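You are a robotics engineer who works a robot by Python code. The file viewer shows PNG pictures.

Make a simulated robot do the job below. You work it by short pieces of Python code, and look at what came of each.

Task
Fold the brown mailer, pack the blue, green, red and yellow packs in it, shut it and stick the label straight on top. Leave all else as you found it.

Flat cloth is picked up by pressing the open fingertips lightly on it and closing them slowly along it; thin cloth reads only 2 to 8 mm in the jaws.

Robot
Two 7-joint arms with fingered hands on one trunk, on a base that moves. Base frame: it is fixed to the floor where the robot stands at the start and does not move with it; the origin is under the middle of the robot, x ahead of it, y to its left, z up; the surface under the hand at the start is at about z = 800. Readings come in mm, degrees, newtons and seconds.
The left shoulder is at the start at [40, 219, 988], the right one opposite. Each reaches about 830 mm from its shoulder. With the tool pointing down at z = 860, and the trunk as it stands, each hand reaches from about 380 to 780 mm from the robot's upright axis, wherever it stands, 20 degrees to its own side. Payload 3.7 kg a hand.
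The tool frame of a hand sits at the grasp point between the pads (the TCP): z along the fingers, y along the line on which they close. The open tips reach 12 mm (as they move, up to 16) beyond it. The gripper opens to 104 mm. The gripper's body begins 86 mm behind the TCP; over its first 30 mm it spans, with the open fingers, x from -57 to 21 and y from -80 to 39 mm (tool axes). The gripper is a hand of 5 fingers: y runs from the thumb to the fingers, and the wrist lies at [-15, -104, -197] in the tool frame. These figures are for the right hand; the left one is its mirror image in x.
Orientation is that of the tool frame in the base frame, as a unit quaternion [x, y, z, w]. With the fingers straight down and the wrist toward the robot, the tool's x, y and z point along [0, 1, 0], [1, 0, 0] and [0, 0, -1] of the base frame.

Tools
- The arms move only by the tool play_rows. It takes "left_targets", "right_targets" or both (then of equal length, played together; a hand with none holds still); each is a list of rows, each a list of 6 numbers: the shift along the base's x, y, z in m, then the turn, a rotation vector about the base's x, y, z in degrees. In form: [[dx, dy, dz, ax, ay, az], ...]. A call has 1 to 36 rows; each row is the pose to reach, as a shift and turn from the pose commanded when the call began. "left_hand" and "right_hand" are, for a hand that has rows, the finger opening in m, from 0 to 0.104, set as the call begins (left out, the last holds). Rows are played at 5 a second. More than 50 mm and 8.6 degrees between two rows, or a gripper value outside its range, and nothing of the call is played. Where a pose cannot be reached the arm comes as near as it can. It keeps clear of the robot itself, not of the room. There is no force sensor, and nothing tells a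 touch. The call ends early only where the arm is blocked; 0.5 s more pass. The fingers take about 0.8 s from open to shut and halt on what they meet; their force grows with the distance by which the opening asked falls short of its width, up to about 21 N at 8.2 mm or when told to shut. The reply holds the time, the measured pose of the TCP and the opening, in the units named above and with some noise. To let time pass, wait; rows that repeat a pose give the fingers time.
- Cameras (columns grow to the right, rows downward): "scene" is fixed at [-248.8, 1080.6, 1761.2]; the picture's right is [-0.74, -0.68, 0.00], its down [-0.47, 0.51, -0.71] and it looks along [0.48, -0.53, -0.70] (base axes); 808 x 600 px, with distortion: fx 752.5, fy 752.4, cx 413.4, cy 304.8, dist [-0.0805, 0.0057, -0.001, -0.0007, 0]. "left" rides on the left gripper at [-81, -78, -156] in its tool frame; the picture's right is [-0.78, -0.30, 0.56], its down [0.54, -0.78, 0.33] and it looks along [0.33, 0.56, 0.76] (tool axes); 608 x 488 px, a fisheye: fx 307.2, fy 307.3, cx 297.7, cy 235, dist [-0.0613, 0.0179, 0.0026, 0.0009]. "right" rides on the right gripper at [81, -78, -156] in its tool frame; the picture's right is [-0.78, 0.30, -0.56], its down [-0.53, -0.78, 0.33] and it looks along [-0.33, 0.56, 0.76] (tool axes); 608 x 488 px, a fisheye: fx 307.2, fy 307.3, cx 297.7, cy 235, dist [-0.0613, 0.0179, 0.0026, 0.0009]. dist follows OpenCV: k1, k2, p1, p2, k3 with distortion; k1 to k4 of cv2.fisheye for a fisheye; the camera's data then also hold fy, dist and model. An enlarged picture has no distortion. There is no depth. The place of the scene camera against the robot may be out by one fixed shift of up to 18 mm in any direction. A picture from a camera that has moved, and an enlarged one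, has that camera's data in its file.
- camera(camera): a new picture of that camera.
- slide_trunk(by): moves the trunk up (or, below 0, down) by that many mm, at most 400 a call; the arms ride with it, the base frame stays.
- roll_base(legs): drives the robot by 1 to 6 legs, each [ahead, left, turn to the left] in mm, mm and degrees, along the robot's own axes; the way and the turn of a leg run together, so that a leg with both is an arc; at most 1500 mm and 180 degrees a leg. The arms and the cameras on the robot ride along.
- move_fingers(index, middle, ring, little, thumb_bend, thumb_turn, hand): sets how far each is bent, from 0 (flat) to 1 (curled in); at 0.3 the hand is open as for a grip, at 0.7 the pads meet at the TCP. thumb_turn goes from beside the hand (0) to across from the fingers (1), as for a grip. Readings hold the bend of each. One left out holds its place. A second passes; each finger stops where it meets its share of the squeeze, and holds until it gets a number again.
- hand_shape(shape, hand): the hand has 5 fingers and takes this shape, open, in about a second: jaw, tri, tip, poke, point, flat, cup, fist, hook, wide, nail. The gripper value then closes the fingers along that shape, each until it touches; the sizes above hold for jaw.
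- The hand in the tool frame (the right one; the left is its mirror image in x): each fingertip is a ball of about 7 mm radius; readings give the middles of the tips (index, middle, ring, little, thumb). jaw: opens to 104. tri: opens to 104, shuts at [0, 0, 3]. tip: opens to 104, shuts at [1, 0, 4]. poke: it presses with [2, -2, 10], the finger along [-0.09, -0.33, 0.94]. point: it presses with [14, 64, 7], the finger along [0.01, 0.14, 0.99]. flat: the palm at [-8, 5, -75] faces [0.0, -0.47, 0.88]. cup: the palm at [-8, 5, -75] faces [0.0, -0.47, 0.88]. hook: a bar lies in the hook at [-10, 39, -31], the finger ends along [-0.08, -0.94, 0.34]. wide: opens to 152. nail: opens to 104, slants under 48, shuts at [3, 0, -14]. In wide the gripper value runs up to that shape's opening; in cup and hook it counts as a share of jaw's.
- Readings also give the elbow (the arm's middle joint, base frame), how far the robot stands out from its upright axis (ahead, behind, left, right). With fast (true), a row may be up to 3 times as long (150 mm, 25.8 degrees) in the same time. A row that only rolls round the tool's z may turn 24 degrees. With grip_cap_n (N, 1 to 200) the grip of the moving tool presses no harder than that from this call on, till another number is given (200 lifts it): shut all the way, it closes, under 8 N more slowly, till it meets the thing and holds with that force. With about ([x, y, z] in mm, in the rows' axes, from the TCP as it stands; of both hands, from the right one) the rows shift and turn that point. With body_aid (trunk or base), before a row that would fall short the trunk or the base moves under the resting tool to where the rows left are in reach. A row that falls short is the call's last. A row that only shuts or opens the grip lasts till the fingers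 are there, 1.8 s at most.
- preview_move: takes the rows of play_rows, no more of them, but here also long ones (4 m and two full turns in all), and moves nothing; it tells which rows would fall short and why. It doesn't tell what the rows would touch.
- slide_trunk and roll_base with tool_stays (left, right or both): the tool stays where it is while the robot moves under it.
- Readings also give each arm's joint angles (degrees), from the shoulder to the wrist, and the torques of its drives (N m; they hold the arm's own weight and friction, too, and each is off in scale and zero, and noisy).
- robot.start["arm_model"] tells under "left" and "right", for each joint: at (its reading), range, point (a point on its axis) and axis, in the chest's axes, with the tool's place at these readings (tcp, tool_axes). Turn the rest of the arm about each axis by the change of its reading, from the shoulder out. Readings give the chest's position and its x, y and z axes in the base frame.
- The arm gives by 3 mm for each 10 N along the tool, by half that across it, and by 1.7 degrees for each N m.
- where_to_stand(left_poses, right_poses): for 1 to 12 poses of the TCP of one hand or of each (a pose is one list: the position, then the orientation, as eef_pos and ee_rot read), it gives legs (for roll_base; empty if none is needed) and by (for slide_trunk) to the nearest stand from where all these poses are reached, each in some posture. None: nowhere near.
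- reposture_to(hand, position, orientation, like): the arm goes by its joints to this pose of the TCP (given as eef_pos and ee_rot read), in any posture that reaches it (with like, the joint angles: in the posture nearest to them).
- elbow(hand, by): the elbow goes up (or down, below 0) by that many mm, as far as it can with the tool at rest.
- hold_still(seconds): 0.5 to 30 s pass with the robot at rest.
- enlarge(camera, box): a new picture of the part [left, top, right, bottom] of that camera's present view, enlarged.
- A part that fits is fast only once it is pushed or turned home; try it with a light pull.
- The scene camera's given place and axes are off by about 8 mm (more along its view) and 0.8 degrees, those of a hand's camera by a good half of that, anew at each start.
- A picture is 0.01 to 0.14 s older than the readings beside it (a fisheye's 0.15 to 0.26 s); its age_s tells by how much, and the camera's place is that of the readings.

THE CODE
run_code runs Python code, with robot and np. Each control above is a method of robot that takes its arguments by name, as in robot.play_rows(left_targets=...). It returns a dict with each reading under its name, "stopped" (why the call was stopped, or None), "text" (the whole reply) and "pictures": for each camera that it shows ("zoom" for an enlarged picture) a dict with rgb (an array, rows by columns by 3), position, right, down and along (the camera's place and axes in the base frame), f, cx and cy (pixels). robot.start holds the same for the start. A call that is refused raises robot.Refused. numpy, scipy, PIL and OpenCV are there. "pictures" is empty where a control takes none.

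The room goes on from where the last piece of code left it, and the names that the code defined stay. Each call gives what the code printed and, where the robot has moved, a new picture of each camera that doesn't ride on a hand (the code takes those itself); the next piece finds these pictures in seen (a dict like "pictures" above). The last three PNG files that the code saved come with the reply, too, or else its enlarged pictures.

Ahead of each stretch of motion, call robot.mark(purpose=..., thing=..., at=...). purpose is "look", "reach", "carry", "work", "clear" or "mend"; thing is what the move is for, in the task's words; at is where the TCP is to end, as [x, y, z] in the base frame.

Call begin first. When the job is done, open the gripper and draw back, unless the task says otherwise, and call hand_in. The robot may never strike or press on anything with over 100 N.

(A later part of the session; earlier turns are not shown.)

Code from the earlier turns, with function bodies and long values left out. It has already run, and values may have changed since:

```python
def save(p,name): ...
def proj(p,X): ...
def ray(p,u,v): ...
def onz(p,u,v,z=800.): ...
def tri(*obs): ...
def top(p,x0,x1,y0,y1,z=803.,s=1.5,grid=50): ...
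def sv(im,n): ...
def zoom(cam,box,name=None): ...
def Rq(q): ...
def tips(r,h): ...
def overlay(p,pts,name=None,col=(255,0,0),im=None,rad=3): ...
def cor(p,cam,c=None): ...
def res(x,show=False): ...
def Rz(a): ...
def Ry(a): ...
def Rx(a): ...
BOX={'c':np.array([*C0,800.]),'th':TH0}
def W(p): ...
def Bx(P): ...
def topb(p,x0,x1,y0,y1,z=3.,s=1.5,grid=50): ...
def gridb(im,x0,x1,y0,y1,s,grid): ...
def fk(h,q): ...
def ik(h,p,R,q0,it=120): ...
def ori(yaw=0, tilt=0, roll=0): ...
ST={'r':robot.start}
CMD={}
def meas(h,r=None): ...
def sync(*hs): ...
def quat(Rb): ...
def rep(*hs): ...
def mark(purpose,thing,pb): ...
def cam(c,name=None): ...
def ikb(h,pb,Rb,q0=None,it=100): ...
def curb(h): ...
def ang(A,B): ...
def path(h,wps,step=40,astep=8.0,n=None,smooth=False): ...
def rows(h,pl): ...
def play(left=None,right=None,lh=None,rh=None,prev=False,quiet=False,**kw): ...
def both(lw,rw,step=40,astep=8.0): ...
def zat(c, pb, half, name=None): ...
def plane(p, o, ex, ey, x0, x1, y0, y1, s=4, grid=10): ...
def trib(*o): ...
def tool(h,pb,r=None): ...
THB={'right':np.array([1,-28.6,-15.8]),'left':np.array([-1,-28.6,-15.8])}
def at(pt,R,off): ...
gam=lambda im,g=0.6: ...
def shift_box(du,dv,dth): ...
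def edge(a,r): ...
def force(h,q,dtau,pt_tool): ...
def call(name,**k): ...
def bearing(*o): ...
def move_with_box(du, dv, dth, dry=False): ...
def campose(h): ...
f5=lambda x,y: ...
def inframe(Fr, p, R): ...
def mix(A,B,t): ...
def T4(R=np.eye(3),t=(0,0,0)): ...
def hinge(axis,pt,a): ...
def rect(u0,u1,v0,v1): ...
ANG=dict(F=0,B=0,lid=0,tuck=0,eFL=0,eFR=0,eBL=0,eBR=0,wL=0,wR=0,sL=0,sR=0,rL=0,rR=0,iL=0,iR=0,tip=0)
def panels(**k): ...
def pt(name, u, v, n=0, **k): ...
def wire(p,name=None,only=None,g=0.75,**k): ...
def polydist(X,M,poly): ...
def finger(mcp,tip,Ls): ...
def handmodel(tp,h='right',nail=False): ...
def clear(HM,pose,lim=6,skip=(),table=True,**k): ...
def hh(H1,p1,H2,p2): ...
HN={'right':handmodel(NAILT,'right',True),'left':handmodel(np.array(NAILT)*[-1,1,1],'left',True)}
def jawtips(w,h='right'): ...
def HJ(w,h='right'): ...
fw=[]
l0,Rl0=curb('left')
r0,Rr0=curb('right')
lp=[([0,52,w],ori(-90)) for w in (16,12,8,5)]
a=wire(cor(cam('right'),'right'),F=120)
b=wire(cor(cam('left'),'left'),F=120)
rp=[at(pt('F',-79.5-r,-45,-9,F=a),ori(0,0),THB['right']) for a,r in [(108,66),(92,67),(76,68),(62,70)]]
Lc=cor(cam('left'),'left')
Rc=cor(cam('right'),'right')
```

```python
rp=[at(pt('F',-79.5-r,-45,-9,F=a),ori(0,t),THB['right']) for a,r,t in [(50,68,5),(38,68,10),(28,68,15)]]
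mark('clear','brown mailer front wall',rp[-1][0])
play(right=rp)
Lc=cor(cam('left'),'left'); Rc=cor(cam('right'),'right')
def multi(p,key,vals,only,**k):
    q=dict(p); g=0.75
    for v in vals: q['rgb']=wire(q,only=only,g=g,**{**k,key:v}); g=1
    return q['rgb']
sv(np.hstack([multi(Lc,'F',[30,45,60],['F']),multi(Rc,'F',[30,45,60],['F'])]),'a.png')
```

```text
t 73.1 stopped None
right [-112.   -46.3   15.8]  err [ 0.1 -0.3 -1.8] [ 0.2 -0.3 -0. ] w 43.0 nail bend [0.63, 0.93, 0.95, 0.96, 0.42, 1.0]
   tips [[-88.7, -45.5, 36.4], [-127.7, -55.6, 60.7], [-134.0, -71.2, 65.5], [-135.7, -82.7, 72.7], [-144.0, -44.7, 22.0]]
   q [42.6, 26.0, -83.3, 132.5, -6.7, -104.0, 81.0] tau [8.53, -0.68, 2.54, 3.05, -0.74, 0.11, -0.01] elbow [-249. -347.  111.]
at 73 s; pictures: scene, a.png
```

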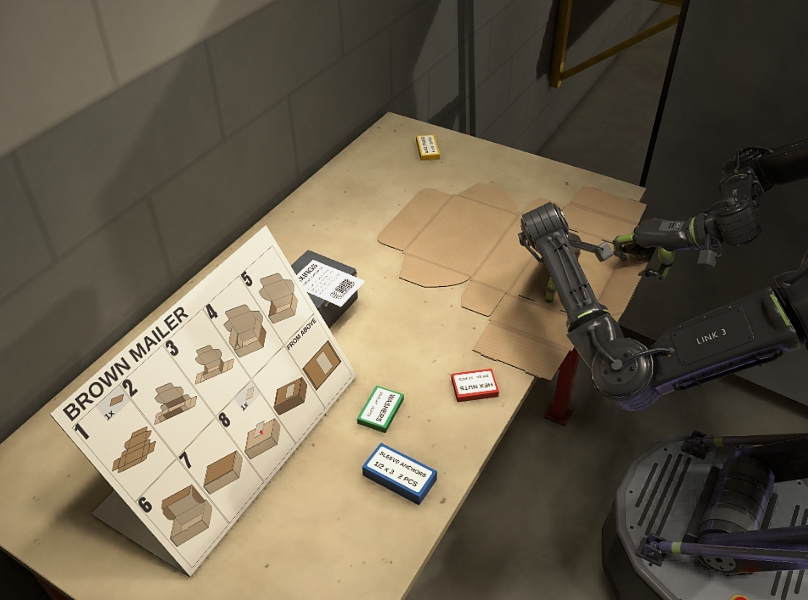

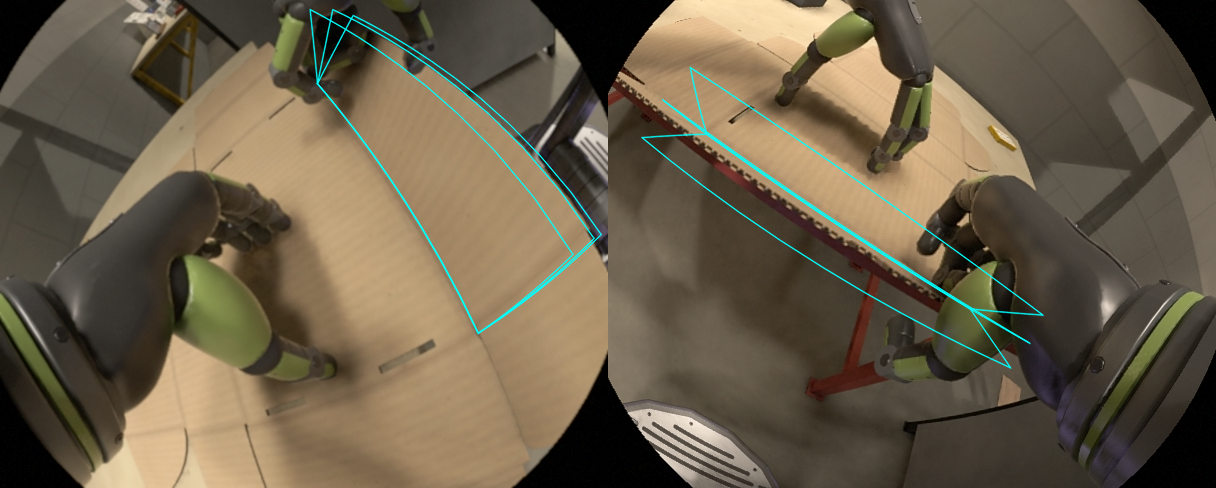

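```python
def mb(h): 
    p,R=meas(h); return Bx(p),Rz(BOX['th']).T@R
def HM(h): return handmodel(ST['r'][h+'_fingertips'],h,ST['r'][h+'_shape']=='nail' and ST['r'][h+'_grip_width']<50)
for a in (38,41,45,50,55): print(a,clear(HM('right'),mb('right'),F=a,lim=10))
tp=Bx(tips(ST['r'],'right'))
Zl=zat('left',tp[4]+[20,0,15],50); Zs=zat('scene',tp[4]+[20,0,15],35)
sv(gam(Zl['rgb'],0.55),'a.png'); sv(multi(Zs,'F',[41],['F']),'b.png')
```

```text
38 ['F-mid2 6', 'F-mid3 7', 'F-ring2 5', 'F-ring3 6']
41 ['F-mid2 3', 'F-mid3 4', 'F-ring2 1', 'F-ring3 2', 'F-lit2 7', 'F-lit3 8']
45 ['F-idx3 10', 'F-mid2 -1', 'F-mid3 -1', 'F-ring2 -3', 'F-ring3 -2', 'F-lit2 2', 'F-lit3 3']
50 ['F-idx3 7', 'F-mid2 -7', 'F-mid3 -7', 'F-ring2 -9', 'F-ring3 -8', 'F-lit2 -5', 'F-lit3 -4']
55 ['F-idx3 4', 'F-mid2 -8', 'F-mid3 -6', 'F-ring1 9', 'F-ring2 -8', 'F-ring3 -3', 'F-lit1 7', 'F-lit2 -8', 'F-lit3 -7']
at 73 s; pictures: a.png, b.png
```

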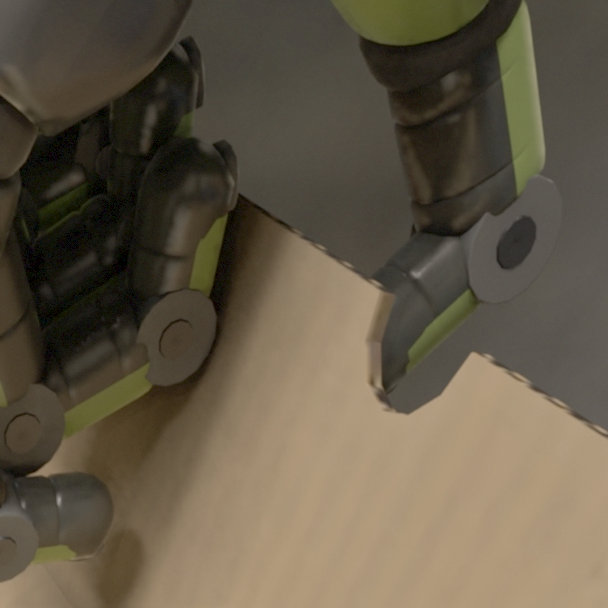

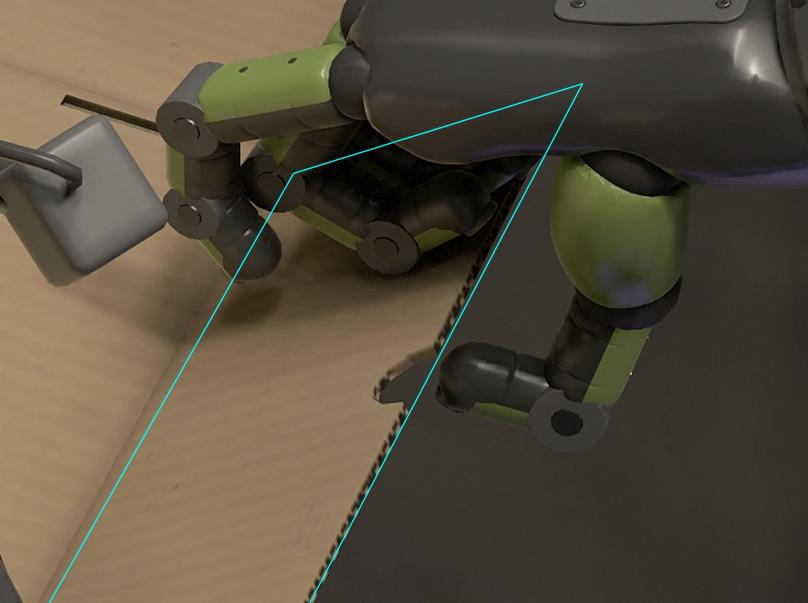

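```python
hold=(np.array([38,52,13.]),ori(-90))
fw2=[]
for a,r,t in [(60,66,4),(78,66,2),(96,66,0),(114,66,0),(130,65,0),(145,64,0),(158,62,0),(168,60,0)]:
    ps=at(pt('F',-79.5-r,-45,-9,F=a),ori(0,t),THB['right']); fw2.append(ps)
    print(a,clear(HN['right'],ps,F=a),clear(HJ(86,'left'),hold,F=a,skip=('floor',),table=False),hh(HN['right'],ps,HJ(86,'left'),hold))
rp=[at(pt('F',-79.5-r,-45,-9,F=a),ori(0,t),THB['right']) for a,r,t in [(31,69,13),(35,70,10),(39,72,7),(42,73,5)]]
print(clear(HN['right'],rp[-1],F=60,lim=10))
lp=[([0,52,17],ori(-90)),([20,52,22],ori(-90)),([38,52,18],ori(-90)),([38,52,10],ori(-90)),([38,52,6],ori(-90))]
mark('work','brown mailer front wall',fw2[-1][0])
play(lp,rp)
Lc=cor(cam('left'),'left'); Rc=cor(cam('right'),'right')
sv(np.hstack([multi(Lc,'F',[45,60],['F']),multi(Rc,'F',[45,50,55,60],['F'])]),'a.png')
```

```text
60 ['F-th3 0'] [] idx1-idx1 63
78 ['F-th3 0'] [] idx1-idx1 51
96 ['F-th3 0'] [] idx1-idx1 40
114 ['F-th3 0'] [] idx2-idx1 30
130 ['F-th3 0'] [] idx2-idx1 24
145 ['F-th3 0'] [] idx2-mid1 23
158 ['F-th3 0'] [] idx1-ring1 21
168 ['F-th3 0'] [] idx1-ring1 20
['F-mid2 -2', 'F-mid3 -2', 'F-ring2 -5', 'F-ring3 -4', 'F-lit2 2', 'F-lit3 3']
t 74.5 stopped None
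left [39.3 52.7 14. ]  err [1.3 0.7 8. ] [-0.7 -0.4 -0.2] w 86.1 jaw bend [0.37, 0.38, 0.37, 0.38, 0.37, 0.98]
   tips [[32.9, 2.7, 10.3], [48.3, 3.7, 10.9], [66.4, 2.0, 14.5], [81.8, 2.7, 30.1], [39.5, 104.8, 10.1]]
   q [53.5, 24.2, -49.7, 76.8, 81.2, -77.4, -52.1] tau [11.26, 1.86, 1.9, 0.91, -1.12, 0.12, -0.12] elbow [-181.  327.  164.]
right [-109.5  -45.7   29.5]  err [ 0.4  0.3 -0.9] [ 0.4 -0.4 -0. ] w 43.0 nail bend [0.63, 0.93, 0.95, 0.96, 0.42, 1.0]
   tips [[-83.0, -45.0, 45.8], [-117.3, -55.2, 76.4], [-122.6, -70.8, 82.1], [-123.1, -82.4, 89.4], [-140.0, -44.2, 41.1]]
   q [45.3, 24.5, -74.9, 131.3, 9.7, -106.5, 77.9] tau [10.16, 0.2, 2.93, 3.02, -0.76, 0.21, -0.05] elbow [-237. -340.  122.]
at 74 s; pictures: scene, a.png
```

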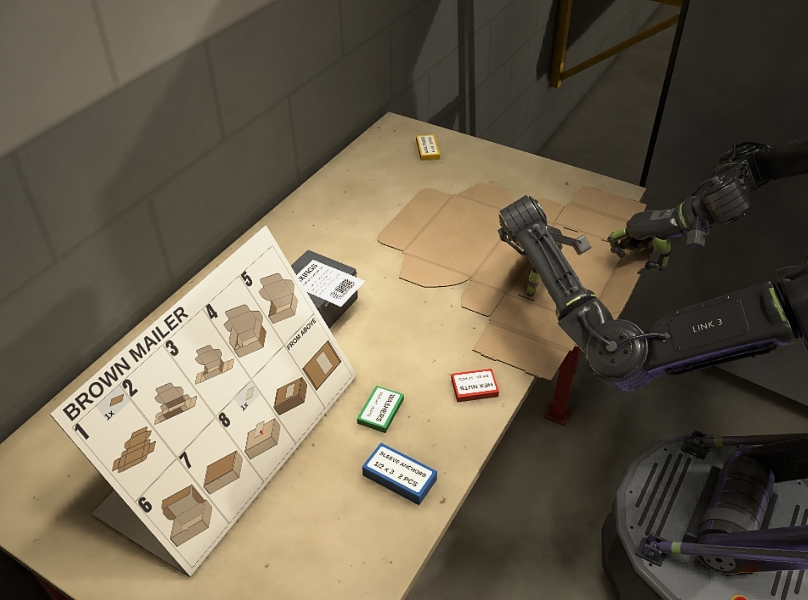

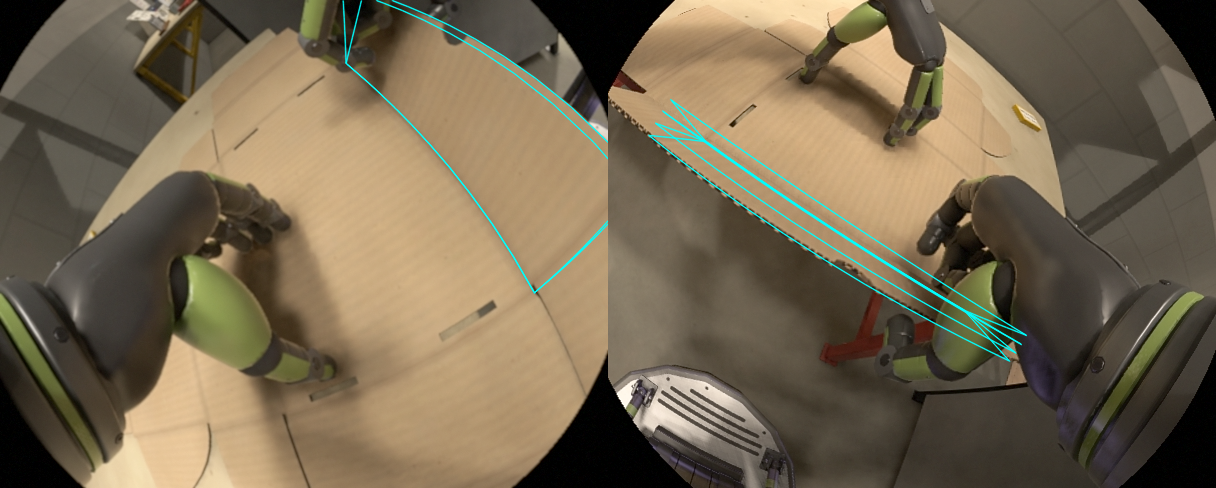

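```python
play(right=[at(pt('F',-79.5-69,-45,-9,F=49),ori(0,5),THB['right'])]+fw2)
Lc=cor(cam('left'),'left'); Rc=cor(cam('right'),'right')
sv(np.hstack([multi(Lc,'F',[168],['F']),multi(Rc,'F',[168],['F'])]),'a.png'); rep('left')
```

```text
t 76.8 stopped None
right [ -2.1 -43.3  27.1]  err [-8.   2.7 20.1] [ 0.3 -0.   0.3] w 42.3 nail bend [0.63, 0.93, 0.95, 0.96, 0.41, 1.0]
   tips [[25.8, -42.4, 40.8], [-5.4, -52.8, 74.5], [-10.1, -68.5, 80.8], [-9.7, -80.0, 88.1], [-31.3, -44.5, 42.0]]
   q [51.8, 20.8, -65.6, 106.8, 22.9, -92.1, 65.2] tau [3.11, 4.76, -3.0, -8.29, -1.38, 0.44, -0.09] elbow [-205. -323.  151.]
t 76.8 stopped None
left [36.8 52.2 13.8]  err [-1.2  0.2  7.8] [-0.9 -0.9  0.1] w 88.4 jaw bend [0.37, 0.36, 0.37, 0.38, 0.37, 0.99]
   tips [[30.8, 2.2, 10.2], [50.1, -0.1, 11.3], [64.2, 1.7, 14.8], [79.5, 2.6, 30.5], [38.4, 101.3, 10.4]]
   q [53.4, 24.0, -49.8, 76.0, 80.9, -76.9, -52.4] tau [11.27, 0.67, 1.37, 1.76, 0.0, -1.04, 0.0] elbow [-183.  327.  163.]
at 77 s; pictures: scene, a.png
```

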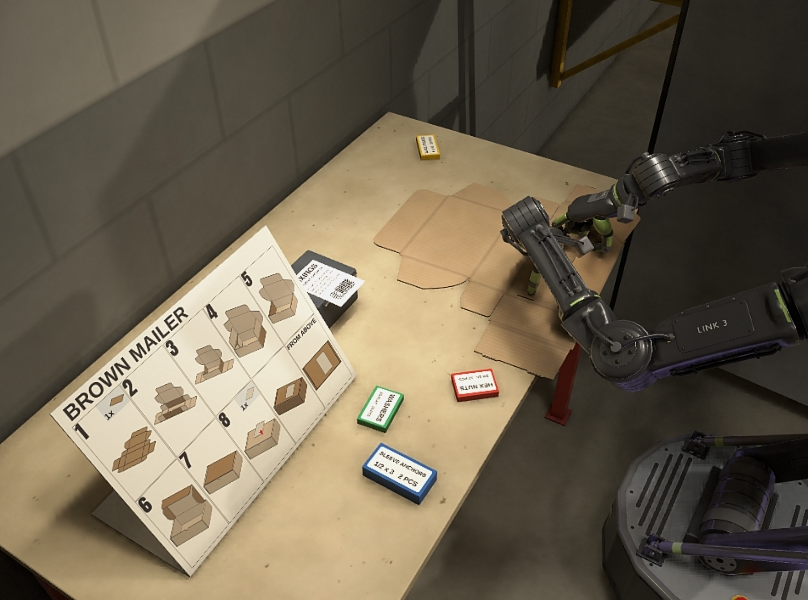

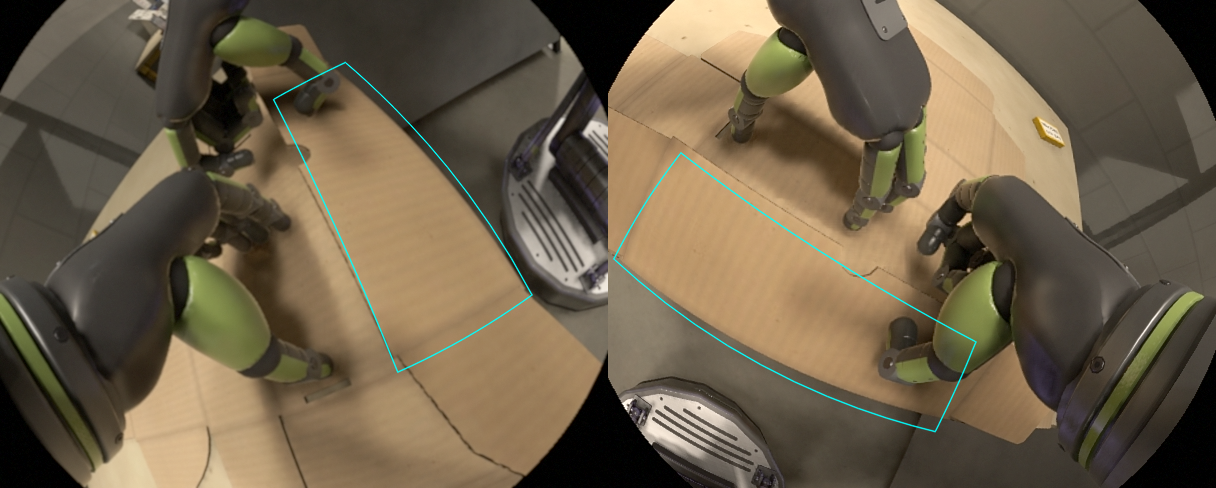

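```python
Lk,Rk=Lc,Rc
rp=[at(pt('F',-79.5-r,-45,-9,F=a)+[7,0,0],ori(0,0),THB['right']) for a,r in [(146,62),(130,65),(112,67),(94,69),(76,71),(62,73)]]
mark('clear','brown mailer front wall',rp[-1][0])
play(right=rp)
Lc=cor(cam('left'),'left'); Rc=cor(cam('right'),'right')
sv(np.hstack([topb(Lc,-150,200,-200,330,z=3,s=1.6),topb(Rc,-150,200,-200,330,z=3,s=1.6)]),'a.png')
Zs=cor(zoom('scene',[370,160,680,420]),'scene'); sv(topb(Zs,-200,420,-370,400,z=3,s=1.5),'b.png')
sv(np.hstack([Lc['rgb'],Rc['rgb']]),'c.png')
```

```text
t 78.5 stopped None
right [-86.3 -46.   44.7]  err [-0.2 -0.  -1.2] [ 0.1 -0.5  0. ] w 41.7 nail bend [0.63, 0.93, 0.95, 0.96, 0.42, 1.0]
   tips [[-58.5, -45.3, 58.6], [-90.0, -55.3, 92.2], [-94.8, -70.9, 98.4], [-94.6, -82.4, 105.8], [-115.0, -45.0, 59.4]]
   q [48.3, 23.0, -67.9, 126.4, 20.0, -106.8, 73.6] tau [11.36, 0.65, 3.68, 2.67, -0.51, 0.1, -0.05] elbow [-223. -332.  136.]
at 78 s; pictures: scene, a.png, b.png, c.png
```

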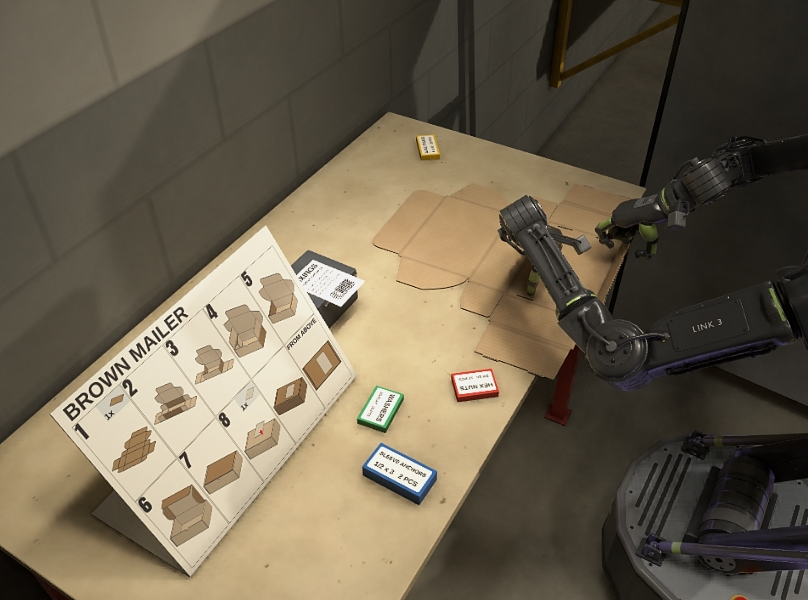

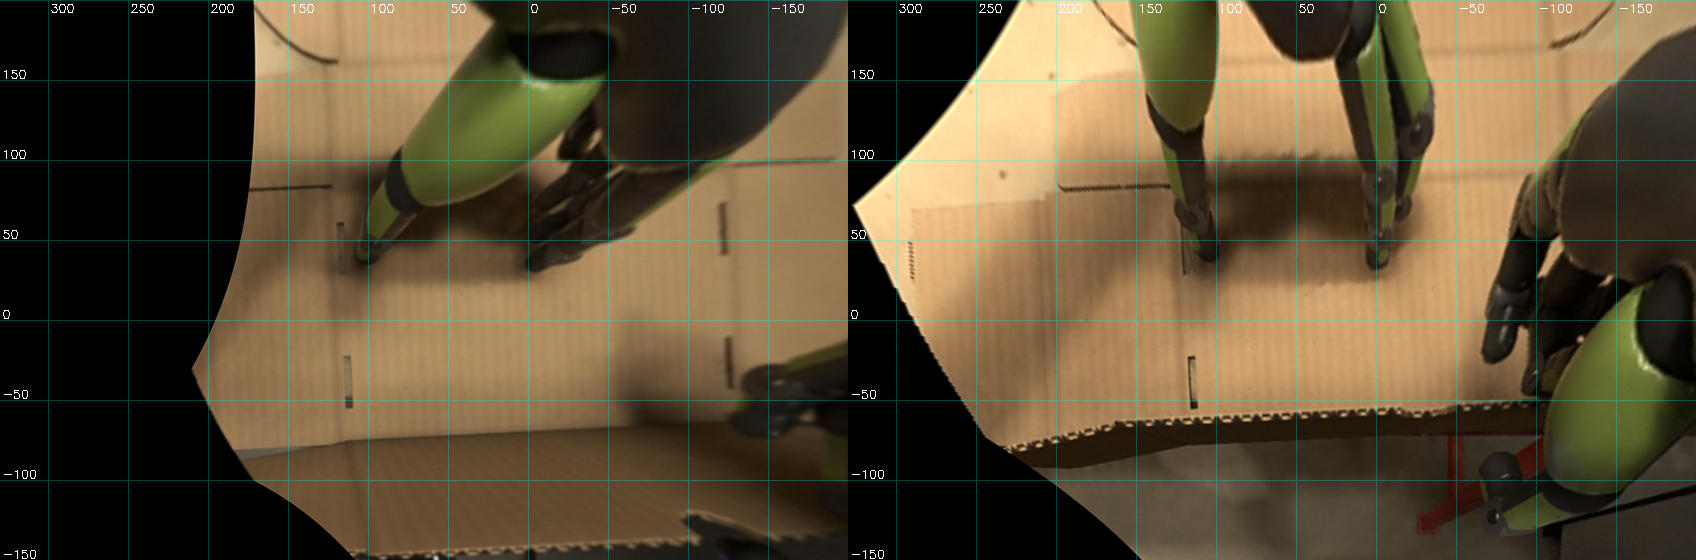

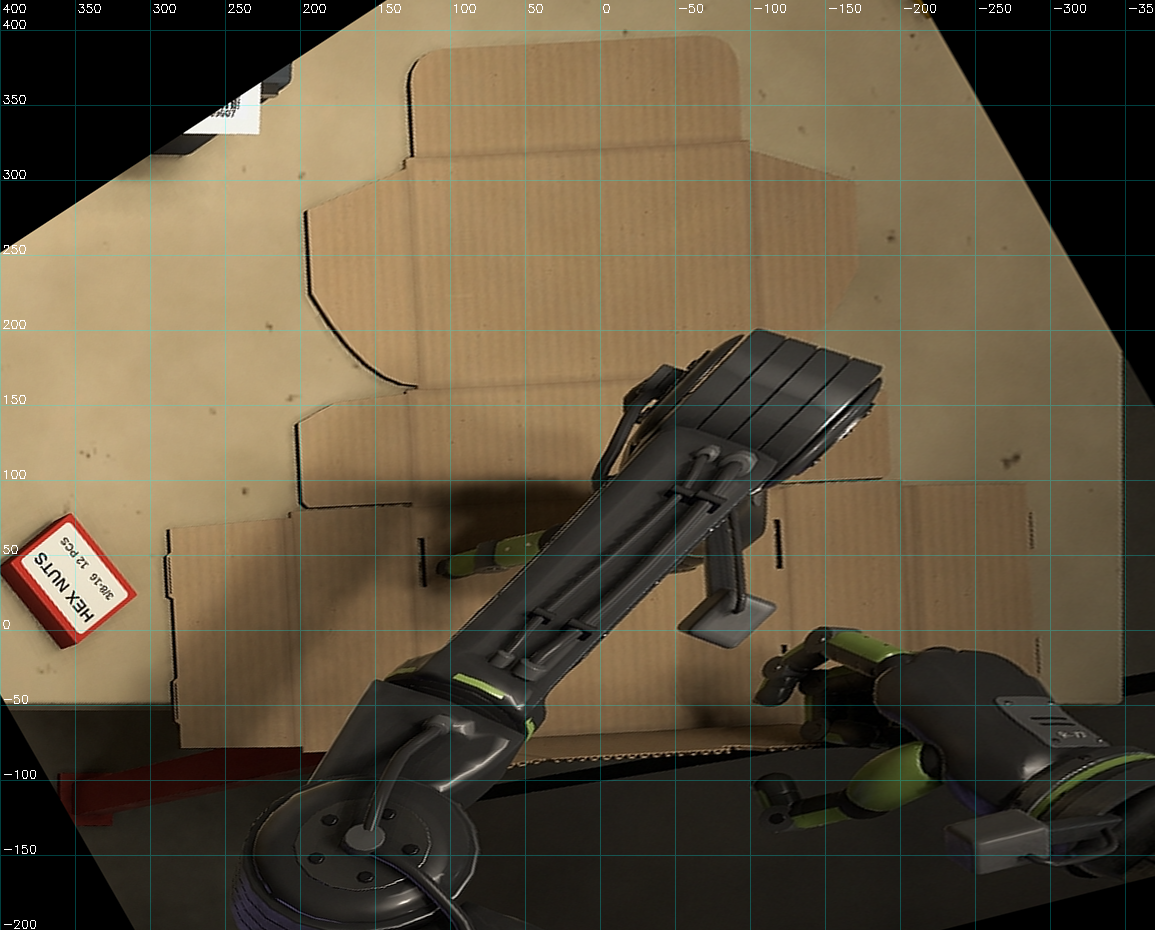

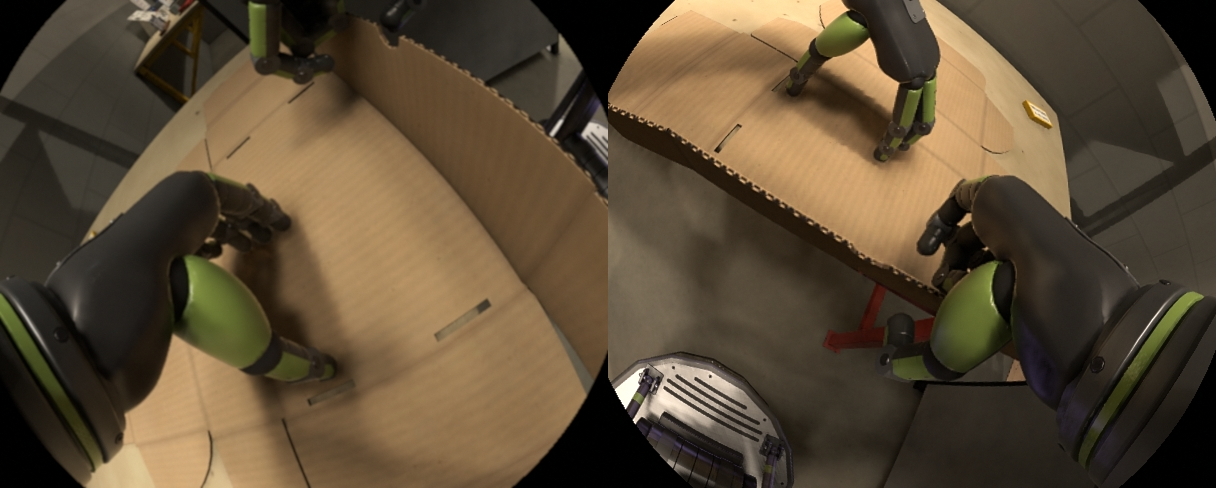

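```python
shift_box(8.7,0.3,2.9)
Zs=zat('scene',[-60,0,40],90)
sv(np.hstack([wire(Lc,F=72,eFL=-8,only=['F','eFL','eFR','floor']),wire(Rc,F=72,eFL=-8,only=['F','eFL','eFR','floor'])]),'a.png')
sv(np.hstack([wire(Lk,F=145,eFL=-10,only=['F','eFL','eFR','floor']),wire(Rk,F=145,eFL=-10,only=['F','eFL','eFR','floor'])]),'b.png')
wire(Zs,'c.png',F=72,only=['F','eFL','eFR'])
print(force('right',[51.8,20.8,-65.6,106.8,22.9,-92.1,65.2],np.array([3.11,4.76,-3.0,-8.29,-1.38,0.44,-0.09])-np.array([13.3,0.5,4.2,2.7,-0.65,0.25,-0.03]),THB['right']))
print(force('right',[52.0,22.1,-65.1,115.1,23.6,-98.8,67.9],np.array([13.86,0.3,4.3,2.39,-1.26,0.43,0.09])-np.array([12.6,0.5,4.0,2.7,-0.62,0.2,-0.03]),THB['right']))
```

```text
{'c': array([270.92231936,  44.7359572 , 800.        ]), 'th': np.float64(15.640429002773248)}
(array([ 20.2,   4.4, -39.2]), array([ 0.29, -1.19, -0.07, -0.35, -0.04, -0.05, -0.1 ]))
(array([3.2, 0.7, 0.3]), array([ 0.27, -0.33, -0.45,  0.18, -0.09, -0.07,  0.05]))
at 78 s; pictures: a.png, b.png, c.png
```

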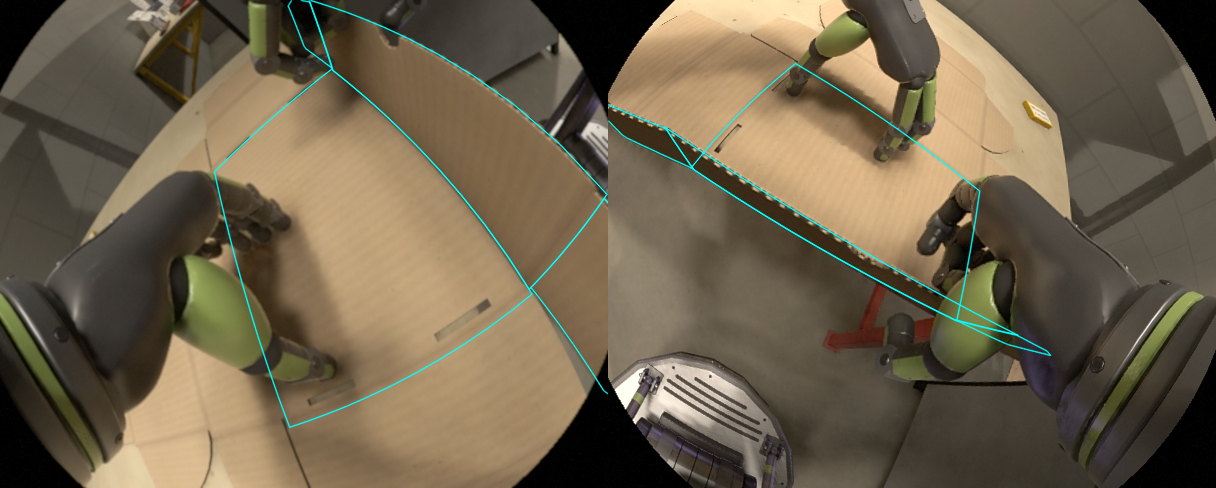

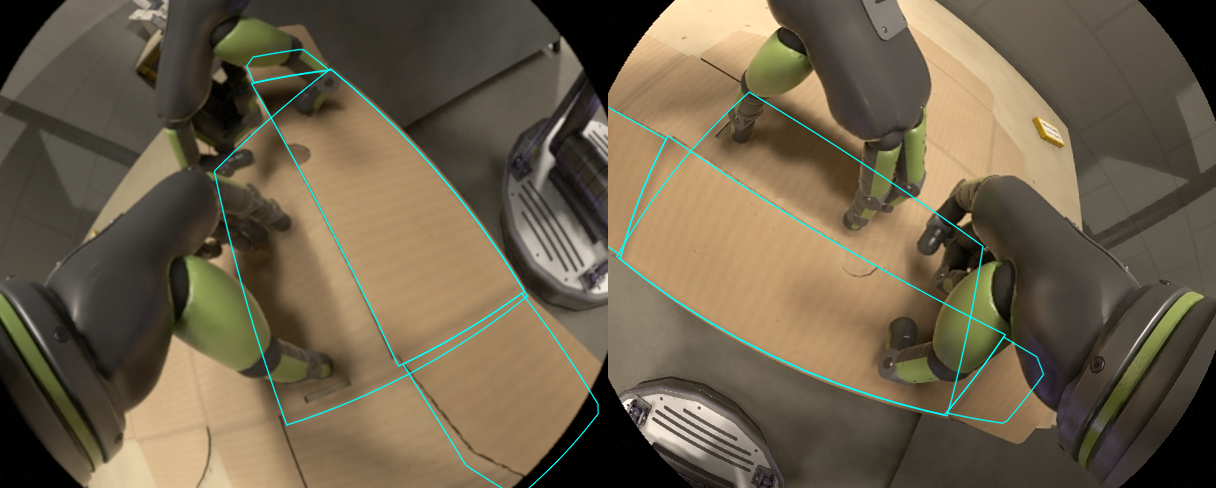

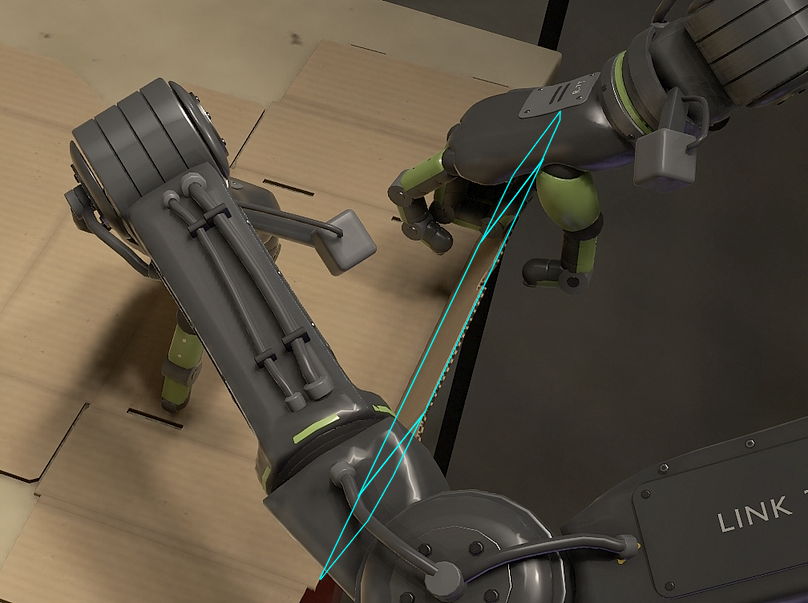

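```python
ANG.update(F=71,eFL=-8,eFR=-5)
TIP104=np.array([[0.5,57.6,1.4],[-9.4,-3.2,-46.6],[-24.9,-7.2,-52.9],[-37.9,-9.2,-57.5],[0.3,-59.4,2.5]])
HT={'right':handmodel(TIP104,'right'),'left':handmodel(TIP104*[-1,1,1],'left')}
TJ={'right':TIP104[4],'left':TIP104[4]*[-1,1,1]}
def earF(e,al,r,F,yaw,n=-9):
    return at(pt('eFR',-79.5-r,-122.5-al,n,F=F,eFR=e),Ry(-(90-F))@ori(yaw,18),TJ['right'])
ep=[]
for e,F,yaw in [(-14,71,35),(10,71,36),(35,74,38),(60,74,40),(85,71,42),(105,71,44),(125,68,46),(145,64,48),(163,60,50)]:
    ps=earF(e,56,50,F,yaw); ep.append(ps)
    print(e,Bx(W(ps[0]+ps[1]@TJ['right'])).round(),clear(HT['right'],ps,F=F,eFR=max(e,-5),lim=8),hh(HT['right'],ps,HM('left'),mb('left')),ikb('right',*ps,q0=[40,40,-70,130,10,-80,40]))
r0,Rr0=curb('right'); t0=r0+Rr0@THB['right']; print(t0)
app=path('right',[(r0+[-8,-3,30],Rr0),at([-135,-120,100],Ry(-10)@ori(25,12),TJ['right']),(ep[0][0]+[-15,0,35],ep[0][1]),ep[0]],step=30,smooth=True)
for ps in app: print((ps[0]+ps[1]@TJ['right']).round(),clear(HT['right'],ps,lim=4),clear(HN['right'],ps,lim=4) if ps is app[0] or ps is app[1] else '')
play(right=app+path('right',[ep[0]])[-1:]+ep[1:],prev=True)
```

```text
-14 [-117. -175.   42.] [] idx3-idx1 119 (array([ 26.,  66., -55., 136.,   0., -32.,  50.]), np.float64(0.0), np.float64(0.0), 8, array([-418., -485.,  204.]))
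10 [ -95. -179.   49.] ['eFR-th2 1', 'eFR-th3 0'] idx3-idx1 116 (array([ 31.,  65., -56., 132.,   8., -30.,  44.]), np.float64(0.0), np.float64(0.0), 12, array([-405., -483.,  206.]))
35 [ -69. -174.   56.] ['eFR-th2 1', 'eFR-th3 0'] idx3-idx1 104 (array([ 39.,  61., -58., 127.,  24., -31.,  33.]), np.float64(0.0), np.float64(0.0), 17, array([-376., -475.,  205.]))
60 [ -51. -158.   62.] ['eFR-th2 1', 'eFR-th3 0'] idx3-idx1 88 (array([ 43.,  57., -60., 123.,  30., -33.,  27.]), np.float64(0.0), np.float64(0.0), 21, array([-354., -464.,  199.]))
85 [ -44. -136.   67.] ['eFR-th2 0', 'eFR-th3 0'] idx3-mid1 70 (array([ 44.,  53., -60., 123.,  26., -33.,  27.]), np.float64(0.0), np.float64(0.0), 21, array([-340., -452.,  189.]))
105 [ -42. -117.   67.] ['eFR-th2 -0', 'eFR-th3 0'] idx3-palm 49 (array([ 45.,  50., -61., 123.,  26., -35.,  25.]), np.float64(0.0), np.float64(0.0), 21, array([-326., -441.,  182.]))
125 [-51. -98.  67.] ['eFR-th2 -1', 'eFR-th3 0'] idx3-palm 35 (array([ 44.,  48., -62., 125.,  20., -36.,  26.]), np.float64(0.0), np.float64(0.0), 19, array([-324., -433.,  172.]))
145 [-66. -82.  64.] ['eFR-th2 -2', 'eFR-th3 -0'] idx3-palm 34 (array([ 41.,  47., -63., 128.,  11., -37.,  28.]), np.float64(0.0), np.float64(0.0), 16, array([-330., -428.,  160.]))
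163 [-83. -72.  57.] ['eFR-th2 -3', 'eFR-th3 -1'] idx3-palm 47 (array([ 37.,  47., -65., 131.,   1., -36.,  30.]), np.float64(0.0), np.float64(0.0), 13, array([-341., -426.,  149.]))
[-125.55175829  -38.99790981   61.72993021]
[-164.  -40.   69.] [] []
[-163.  -48.   80.] [] []
[-159.  -60.   89.] [] 
[-152.  -75.   96.] [] 
[-145.  -91.  100.] [] 
[-139. -108.  101.] [] 
[-134. -125.   99.] [] 
[-134. -150.   91.] [] 
[-133. -171.   81.] [] 
[-129. -175.   68.] [] 
[-117. -175.   42.] [] 
every row is in reach
right fingertips at the last pose, as now bent (base frame): [[214.0, 17.0, 918.0], [199.0, -26.0, 927.0], [207.0, -39.0, 938.0], [212.0, -47.0, 946.0], [205.0, -28.0, 887.0]]
at 78 s; pictures: scene
```

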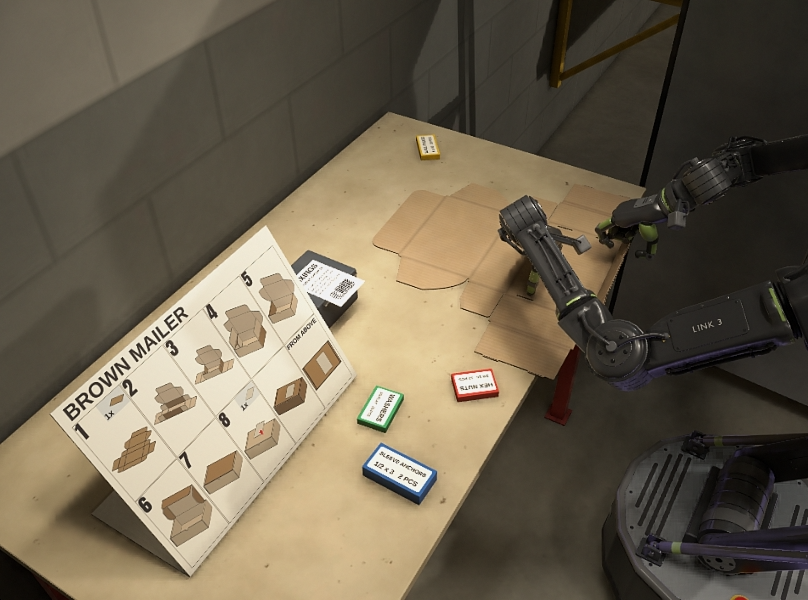

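```python
mark('reach','brown mailer right front ear',ep[0][0])
play(right=app,rh=104)
Lc=cor(cam('left'),'left'); Rc=cor(cam('right'),'right')
FW=['F','eFL','eFR','floor']
sv(np.hstack([wire(Lc,only=FW),wire(Rc,only=FW)]),'a.png')
Zs=zat('scene',[-80,-100,40],60); wire(Zs,'b.png',only=FW)
```

```text
t 81.2 stopped None
right [ -81.1 -143.5   74.7]  err [-0.8 -0.5 -1.3] [ 0.2 -0.3  0. ] w 102.0 nail bend [0.3, 0.93, 0.95, 0.96, 0.32, 0.97]
   tips [[-43.2, -111.4, 105.4], [-104.5, -161.4, 113.3], [-102.5, -177.9, 118.7], [-100.2, -188.5, 127.0], [-116.8, -175.4, 41.4]]
   q [29.6, 67.4, -60.1, 135.5, -4.5, -31.5, 55.3] tau [8.2, 6.05, 4.33, 2.88, -0.33, 0.3, 0.05] elbow [-412. -488.  214.]
at 81 s; pictures: scene, a.png, b.png
```

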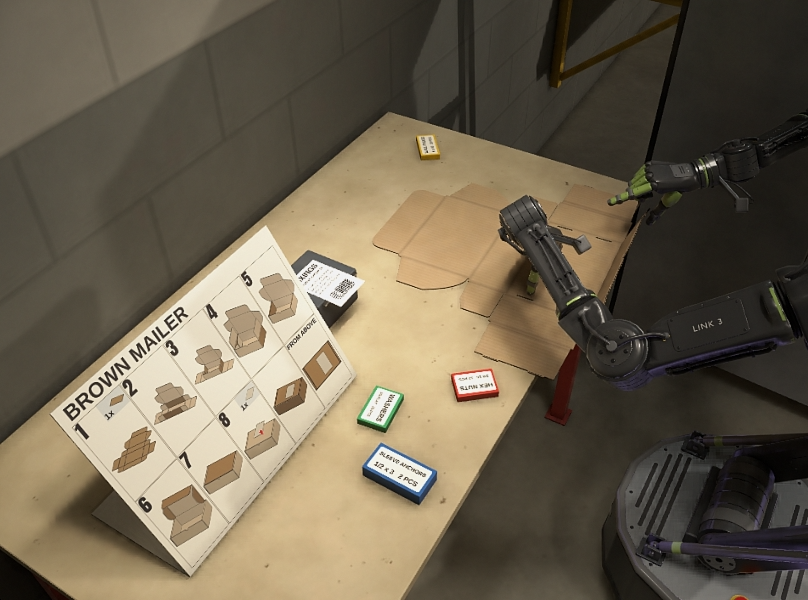

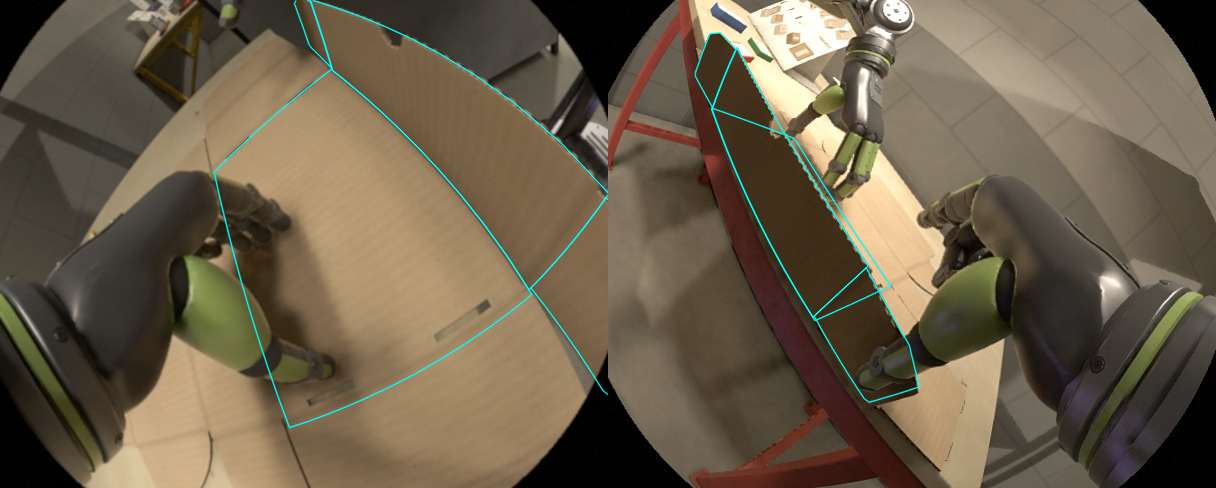

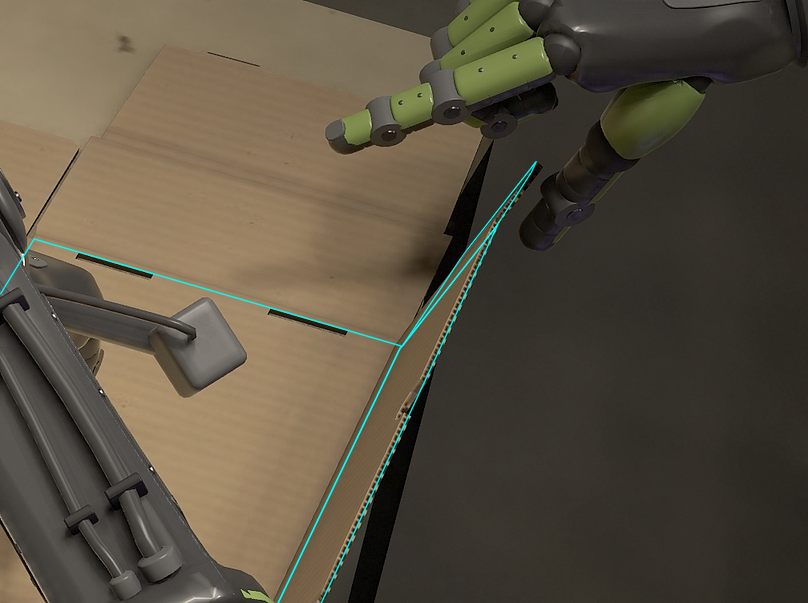

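```python
mark('work','brown mailer right front ear',ep[-1][0])
play(right=ep[1:])
Lc=cor(cam('left'),'left'); Rc=cor(cam('right'),'right')
sv(np.hstack([wire(Lc,only=FW,F=60,eFR=163),wire(Rc,only=FW,F=60,eFR=163)]),'a.png')
Zs=zat('scene',[-80,-100,40],60); wire(Zs,'b.png',only=FW,F=60,eFR=163)
```

```text
t 83.3 stopped None
right [-63.  -30.2  93.2]  err [-1.  -1.1 -0.1] [ 0.1 -0.2  0.2] w 98.8 nail bend [0.3, 0.93, 0.95, 0.96, 0.34, 0.97]
   tips [[-40.2, 12.8, 125.6], [-88.9, -49.9, 129.1], [-84.4, -64.9, 136.9], [-81.5, -73.9, 146.8], [-83.8, -71.5, 57.3]]
   q [41.4, 48.4, -70.3, 131.2, -2.5, -35.5, 36.2] tau [9.05, 2.13, 3.66, 3.34, -0.32, 0.68, 0.12] elbow [-332. -434.  165.]
at 83 s; pictures: scene, a.png, b.png
```

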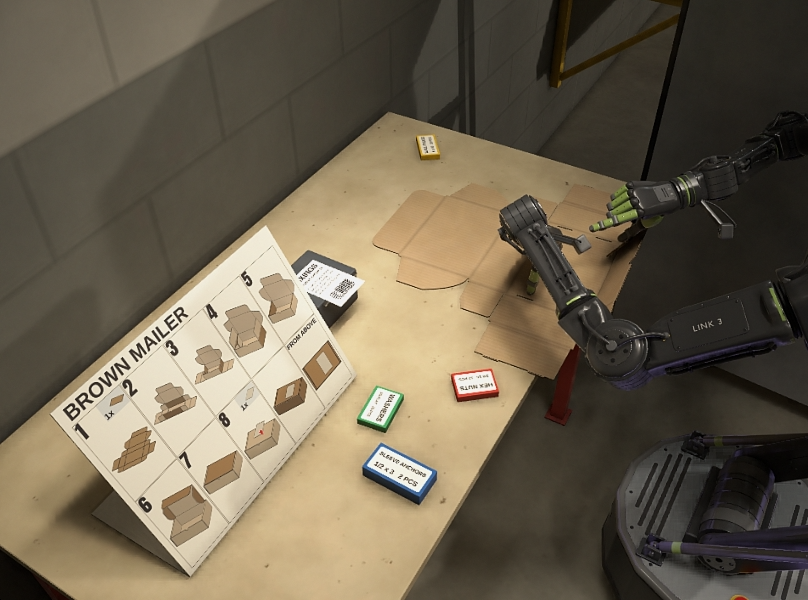

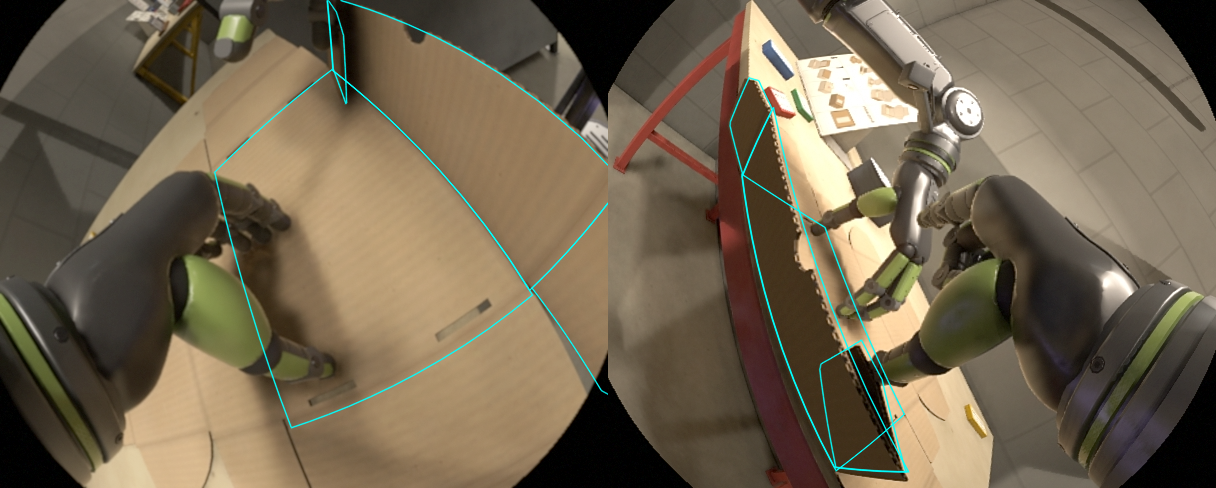

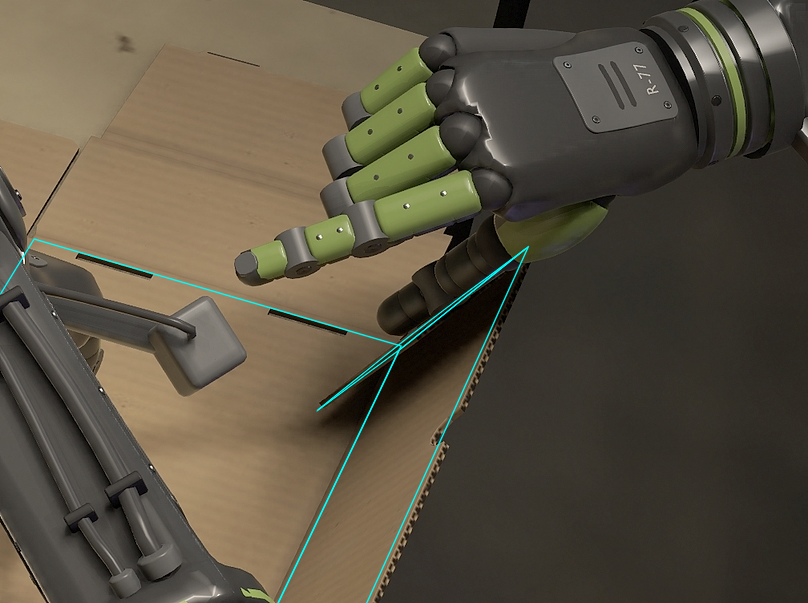

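```python
TL=np.array([0.3,-51.0,2.7]); RLt=ori(-80,8)
Re=ori(90,30)
rel=[earF(140,56,55,64,48),earF(112,56,66,68,46),earF(90,56,88,70,46)]
rp=rel+[]
CM0=dict(CMD); CMD['right']=(W(rel[-1][0]),Rz(BOX['th'])@rel[-1][1])
rp+=path('right',[at([30,-170,100],ori(70,30),TJ['right']),at([117,-216,48],Re,THB['right'])],step=35,smooth=True); CMD.update(CM0)
l0,Rl0=curb('left')
lp=[(l0,Rl0)]*3+path('left',[(l0+[0,0,22],Rl0),at([-40,108,34],ori(-86,5),TL),at([-70,108,19],RLt,TL)],n=len(rp)-3)
print(len(lp),[hh(HM('left'),a,HT['right'],b) for a,b in zip(lp,rp)])
print(clear(HM('left'),at([-72,108,6.5],RLt,TL),tip=10,F=71,lim=8,table=False))
print(clear(HN['right'],at([117,-212,16],Re,THB['right']),tip=10,lim=12),ikb('right',*at([117,-212,16],Re,THB['right'])))
play(lp,rp,prev=True)
mark('reach','brown mailer right back ear',rp[-1][0])
play(lp[:3],rp[:3],quiet=True); play(lp[3:],rp[3:],rh=42)
Lc=cor(cam('left'),'left'); Rc=cor(cam('right'),'right')
sv(np.hstack([wire(Lc,only=FW,F=65,eFR=90),wire(Rc,F=65,eFR=90)]),'a.png')
Zs=zat('scene',[-20,-100,40],80); wire(Zs,'b.png',only=FW,F=65,eFR=90)
```

```text
12 ['palm-idx3 44', 'palm-idx3 59', 'palm-idx3 87', 'palm-idx3 76', 'palm-idx3 75', 'palm-idx3 79', 'palm-idx3 88', 'lit1-idx3 101', 'lit1-idx3 118', 'lit1-idx3 137', 'lit2-idx3 160', 'lit2-idx3 185']
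['floor-mid3 8', 'floor-th3 -1', 'F-th3 2']
['eBR-idx3 3', 'eBR-mid2 6', 'eBR-mid3 7', 'eBR-ring2 9', 'eBR-ring3 10', 'eBR-th3 12', 'table-th2 2'] (array([  73.,   11., -113.,    2.,    0.,   94.,   67.]), np.float64(36.8), np.float64(2.0), 0, array([-178., -302.,  244.]))
right hand would fall short: row 12 (row 12: the arm is stretched; short by 31.0 mm and 4.0 degrees; no clear posture reaches the last pose from here; it does with the base 100.0 mm ahead and 0.0 to the left; it does with the tool turned by [7.0, -25.0, -15.0] degrees about the base axes; with body_aid the robot looks for a place from which the rows are in reach)
left fingertips at the last pose, as now bent (base frame): [[213.0, 38.0, 831.0], [228.0, 46.0, 832.0], [243.0, 52.0, 836.0], [256.0, 62.0, 850.0], [175.0, 131.0, 819.0]]
right fingertips at the last pose, as now bent (base frame): [[419.0, -50.0, 876.0], [450.0, -123.0, 886.0], [467.0, -126.0, 892.0], [478.0, -127.0, 897.0], [446.0, -147.0, 817.0]]
t 88.3 stopped None
left [-60.   60.   27.5]  err [ 1.6  1.4 -1.3] [0.1 0.2 0.1] w 86.7 jaw bend [0.37, 0.37, 0.37, 0.38, 0.37, 0.98]
   tips [[-57.3, 9.5, 30.1], [-40.3, 13.1, 30.0], [-24.3, 15.3, 34.0], [-9.5, 20.7, 49.3], [-68.7, 108.9, 17.7]]
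   q [37.9, 39.2, -45.2, 110.6, 74.3, -65.9, -26.2] tau [13.1, 2.07, 5.58, 3.45, 0.38, 0.78, 0.01] elbow [-247.  414.  137.]
right [ 107.8 -167.9   70.8]  err [-10.2  15.4  22.2] [ 0.7  0.2 -4.2] w 42.2 nail bend [0.63, 0.93, 0.95, 0.96, 0.41, 1.0]
   tips [[107.7, -150.3, 96.8], [115.1, -195.6, 109.9], [130.2, -204.0, 112.9], [141.4, -208.4, 119.3], [104.0, -200.8, 68.1]]
   q [74.5, 16.7, -72.0, 13.2, 140.6, -90.3, -102.4] tau [19.72, 0.48, 1.12, 1.43, 1.01, -0.18, 0.0] elbow [-175. -293.  253.]
at 88 s; pictures: scene, a.png, b.png
```

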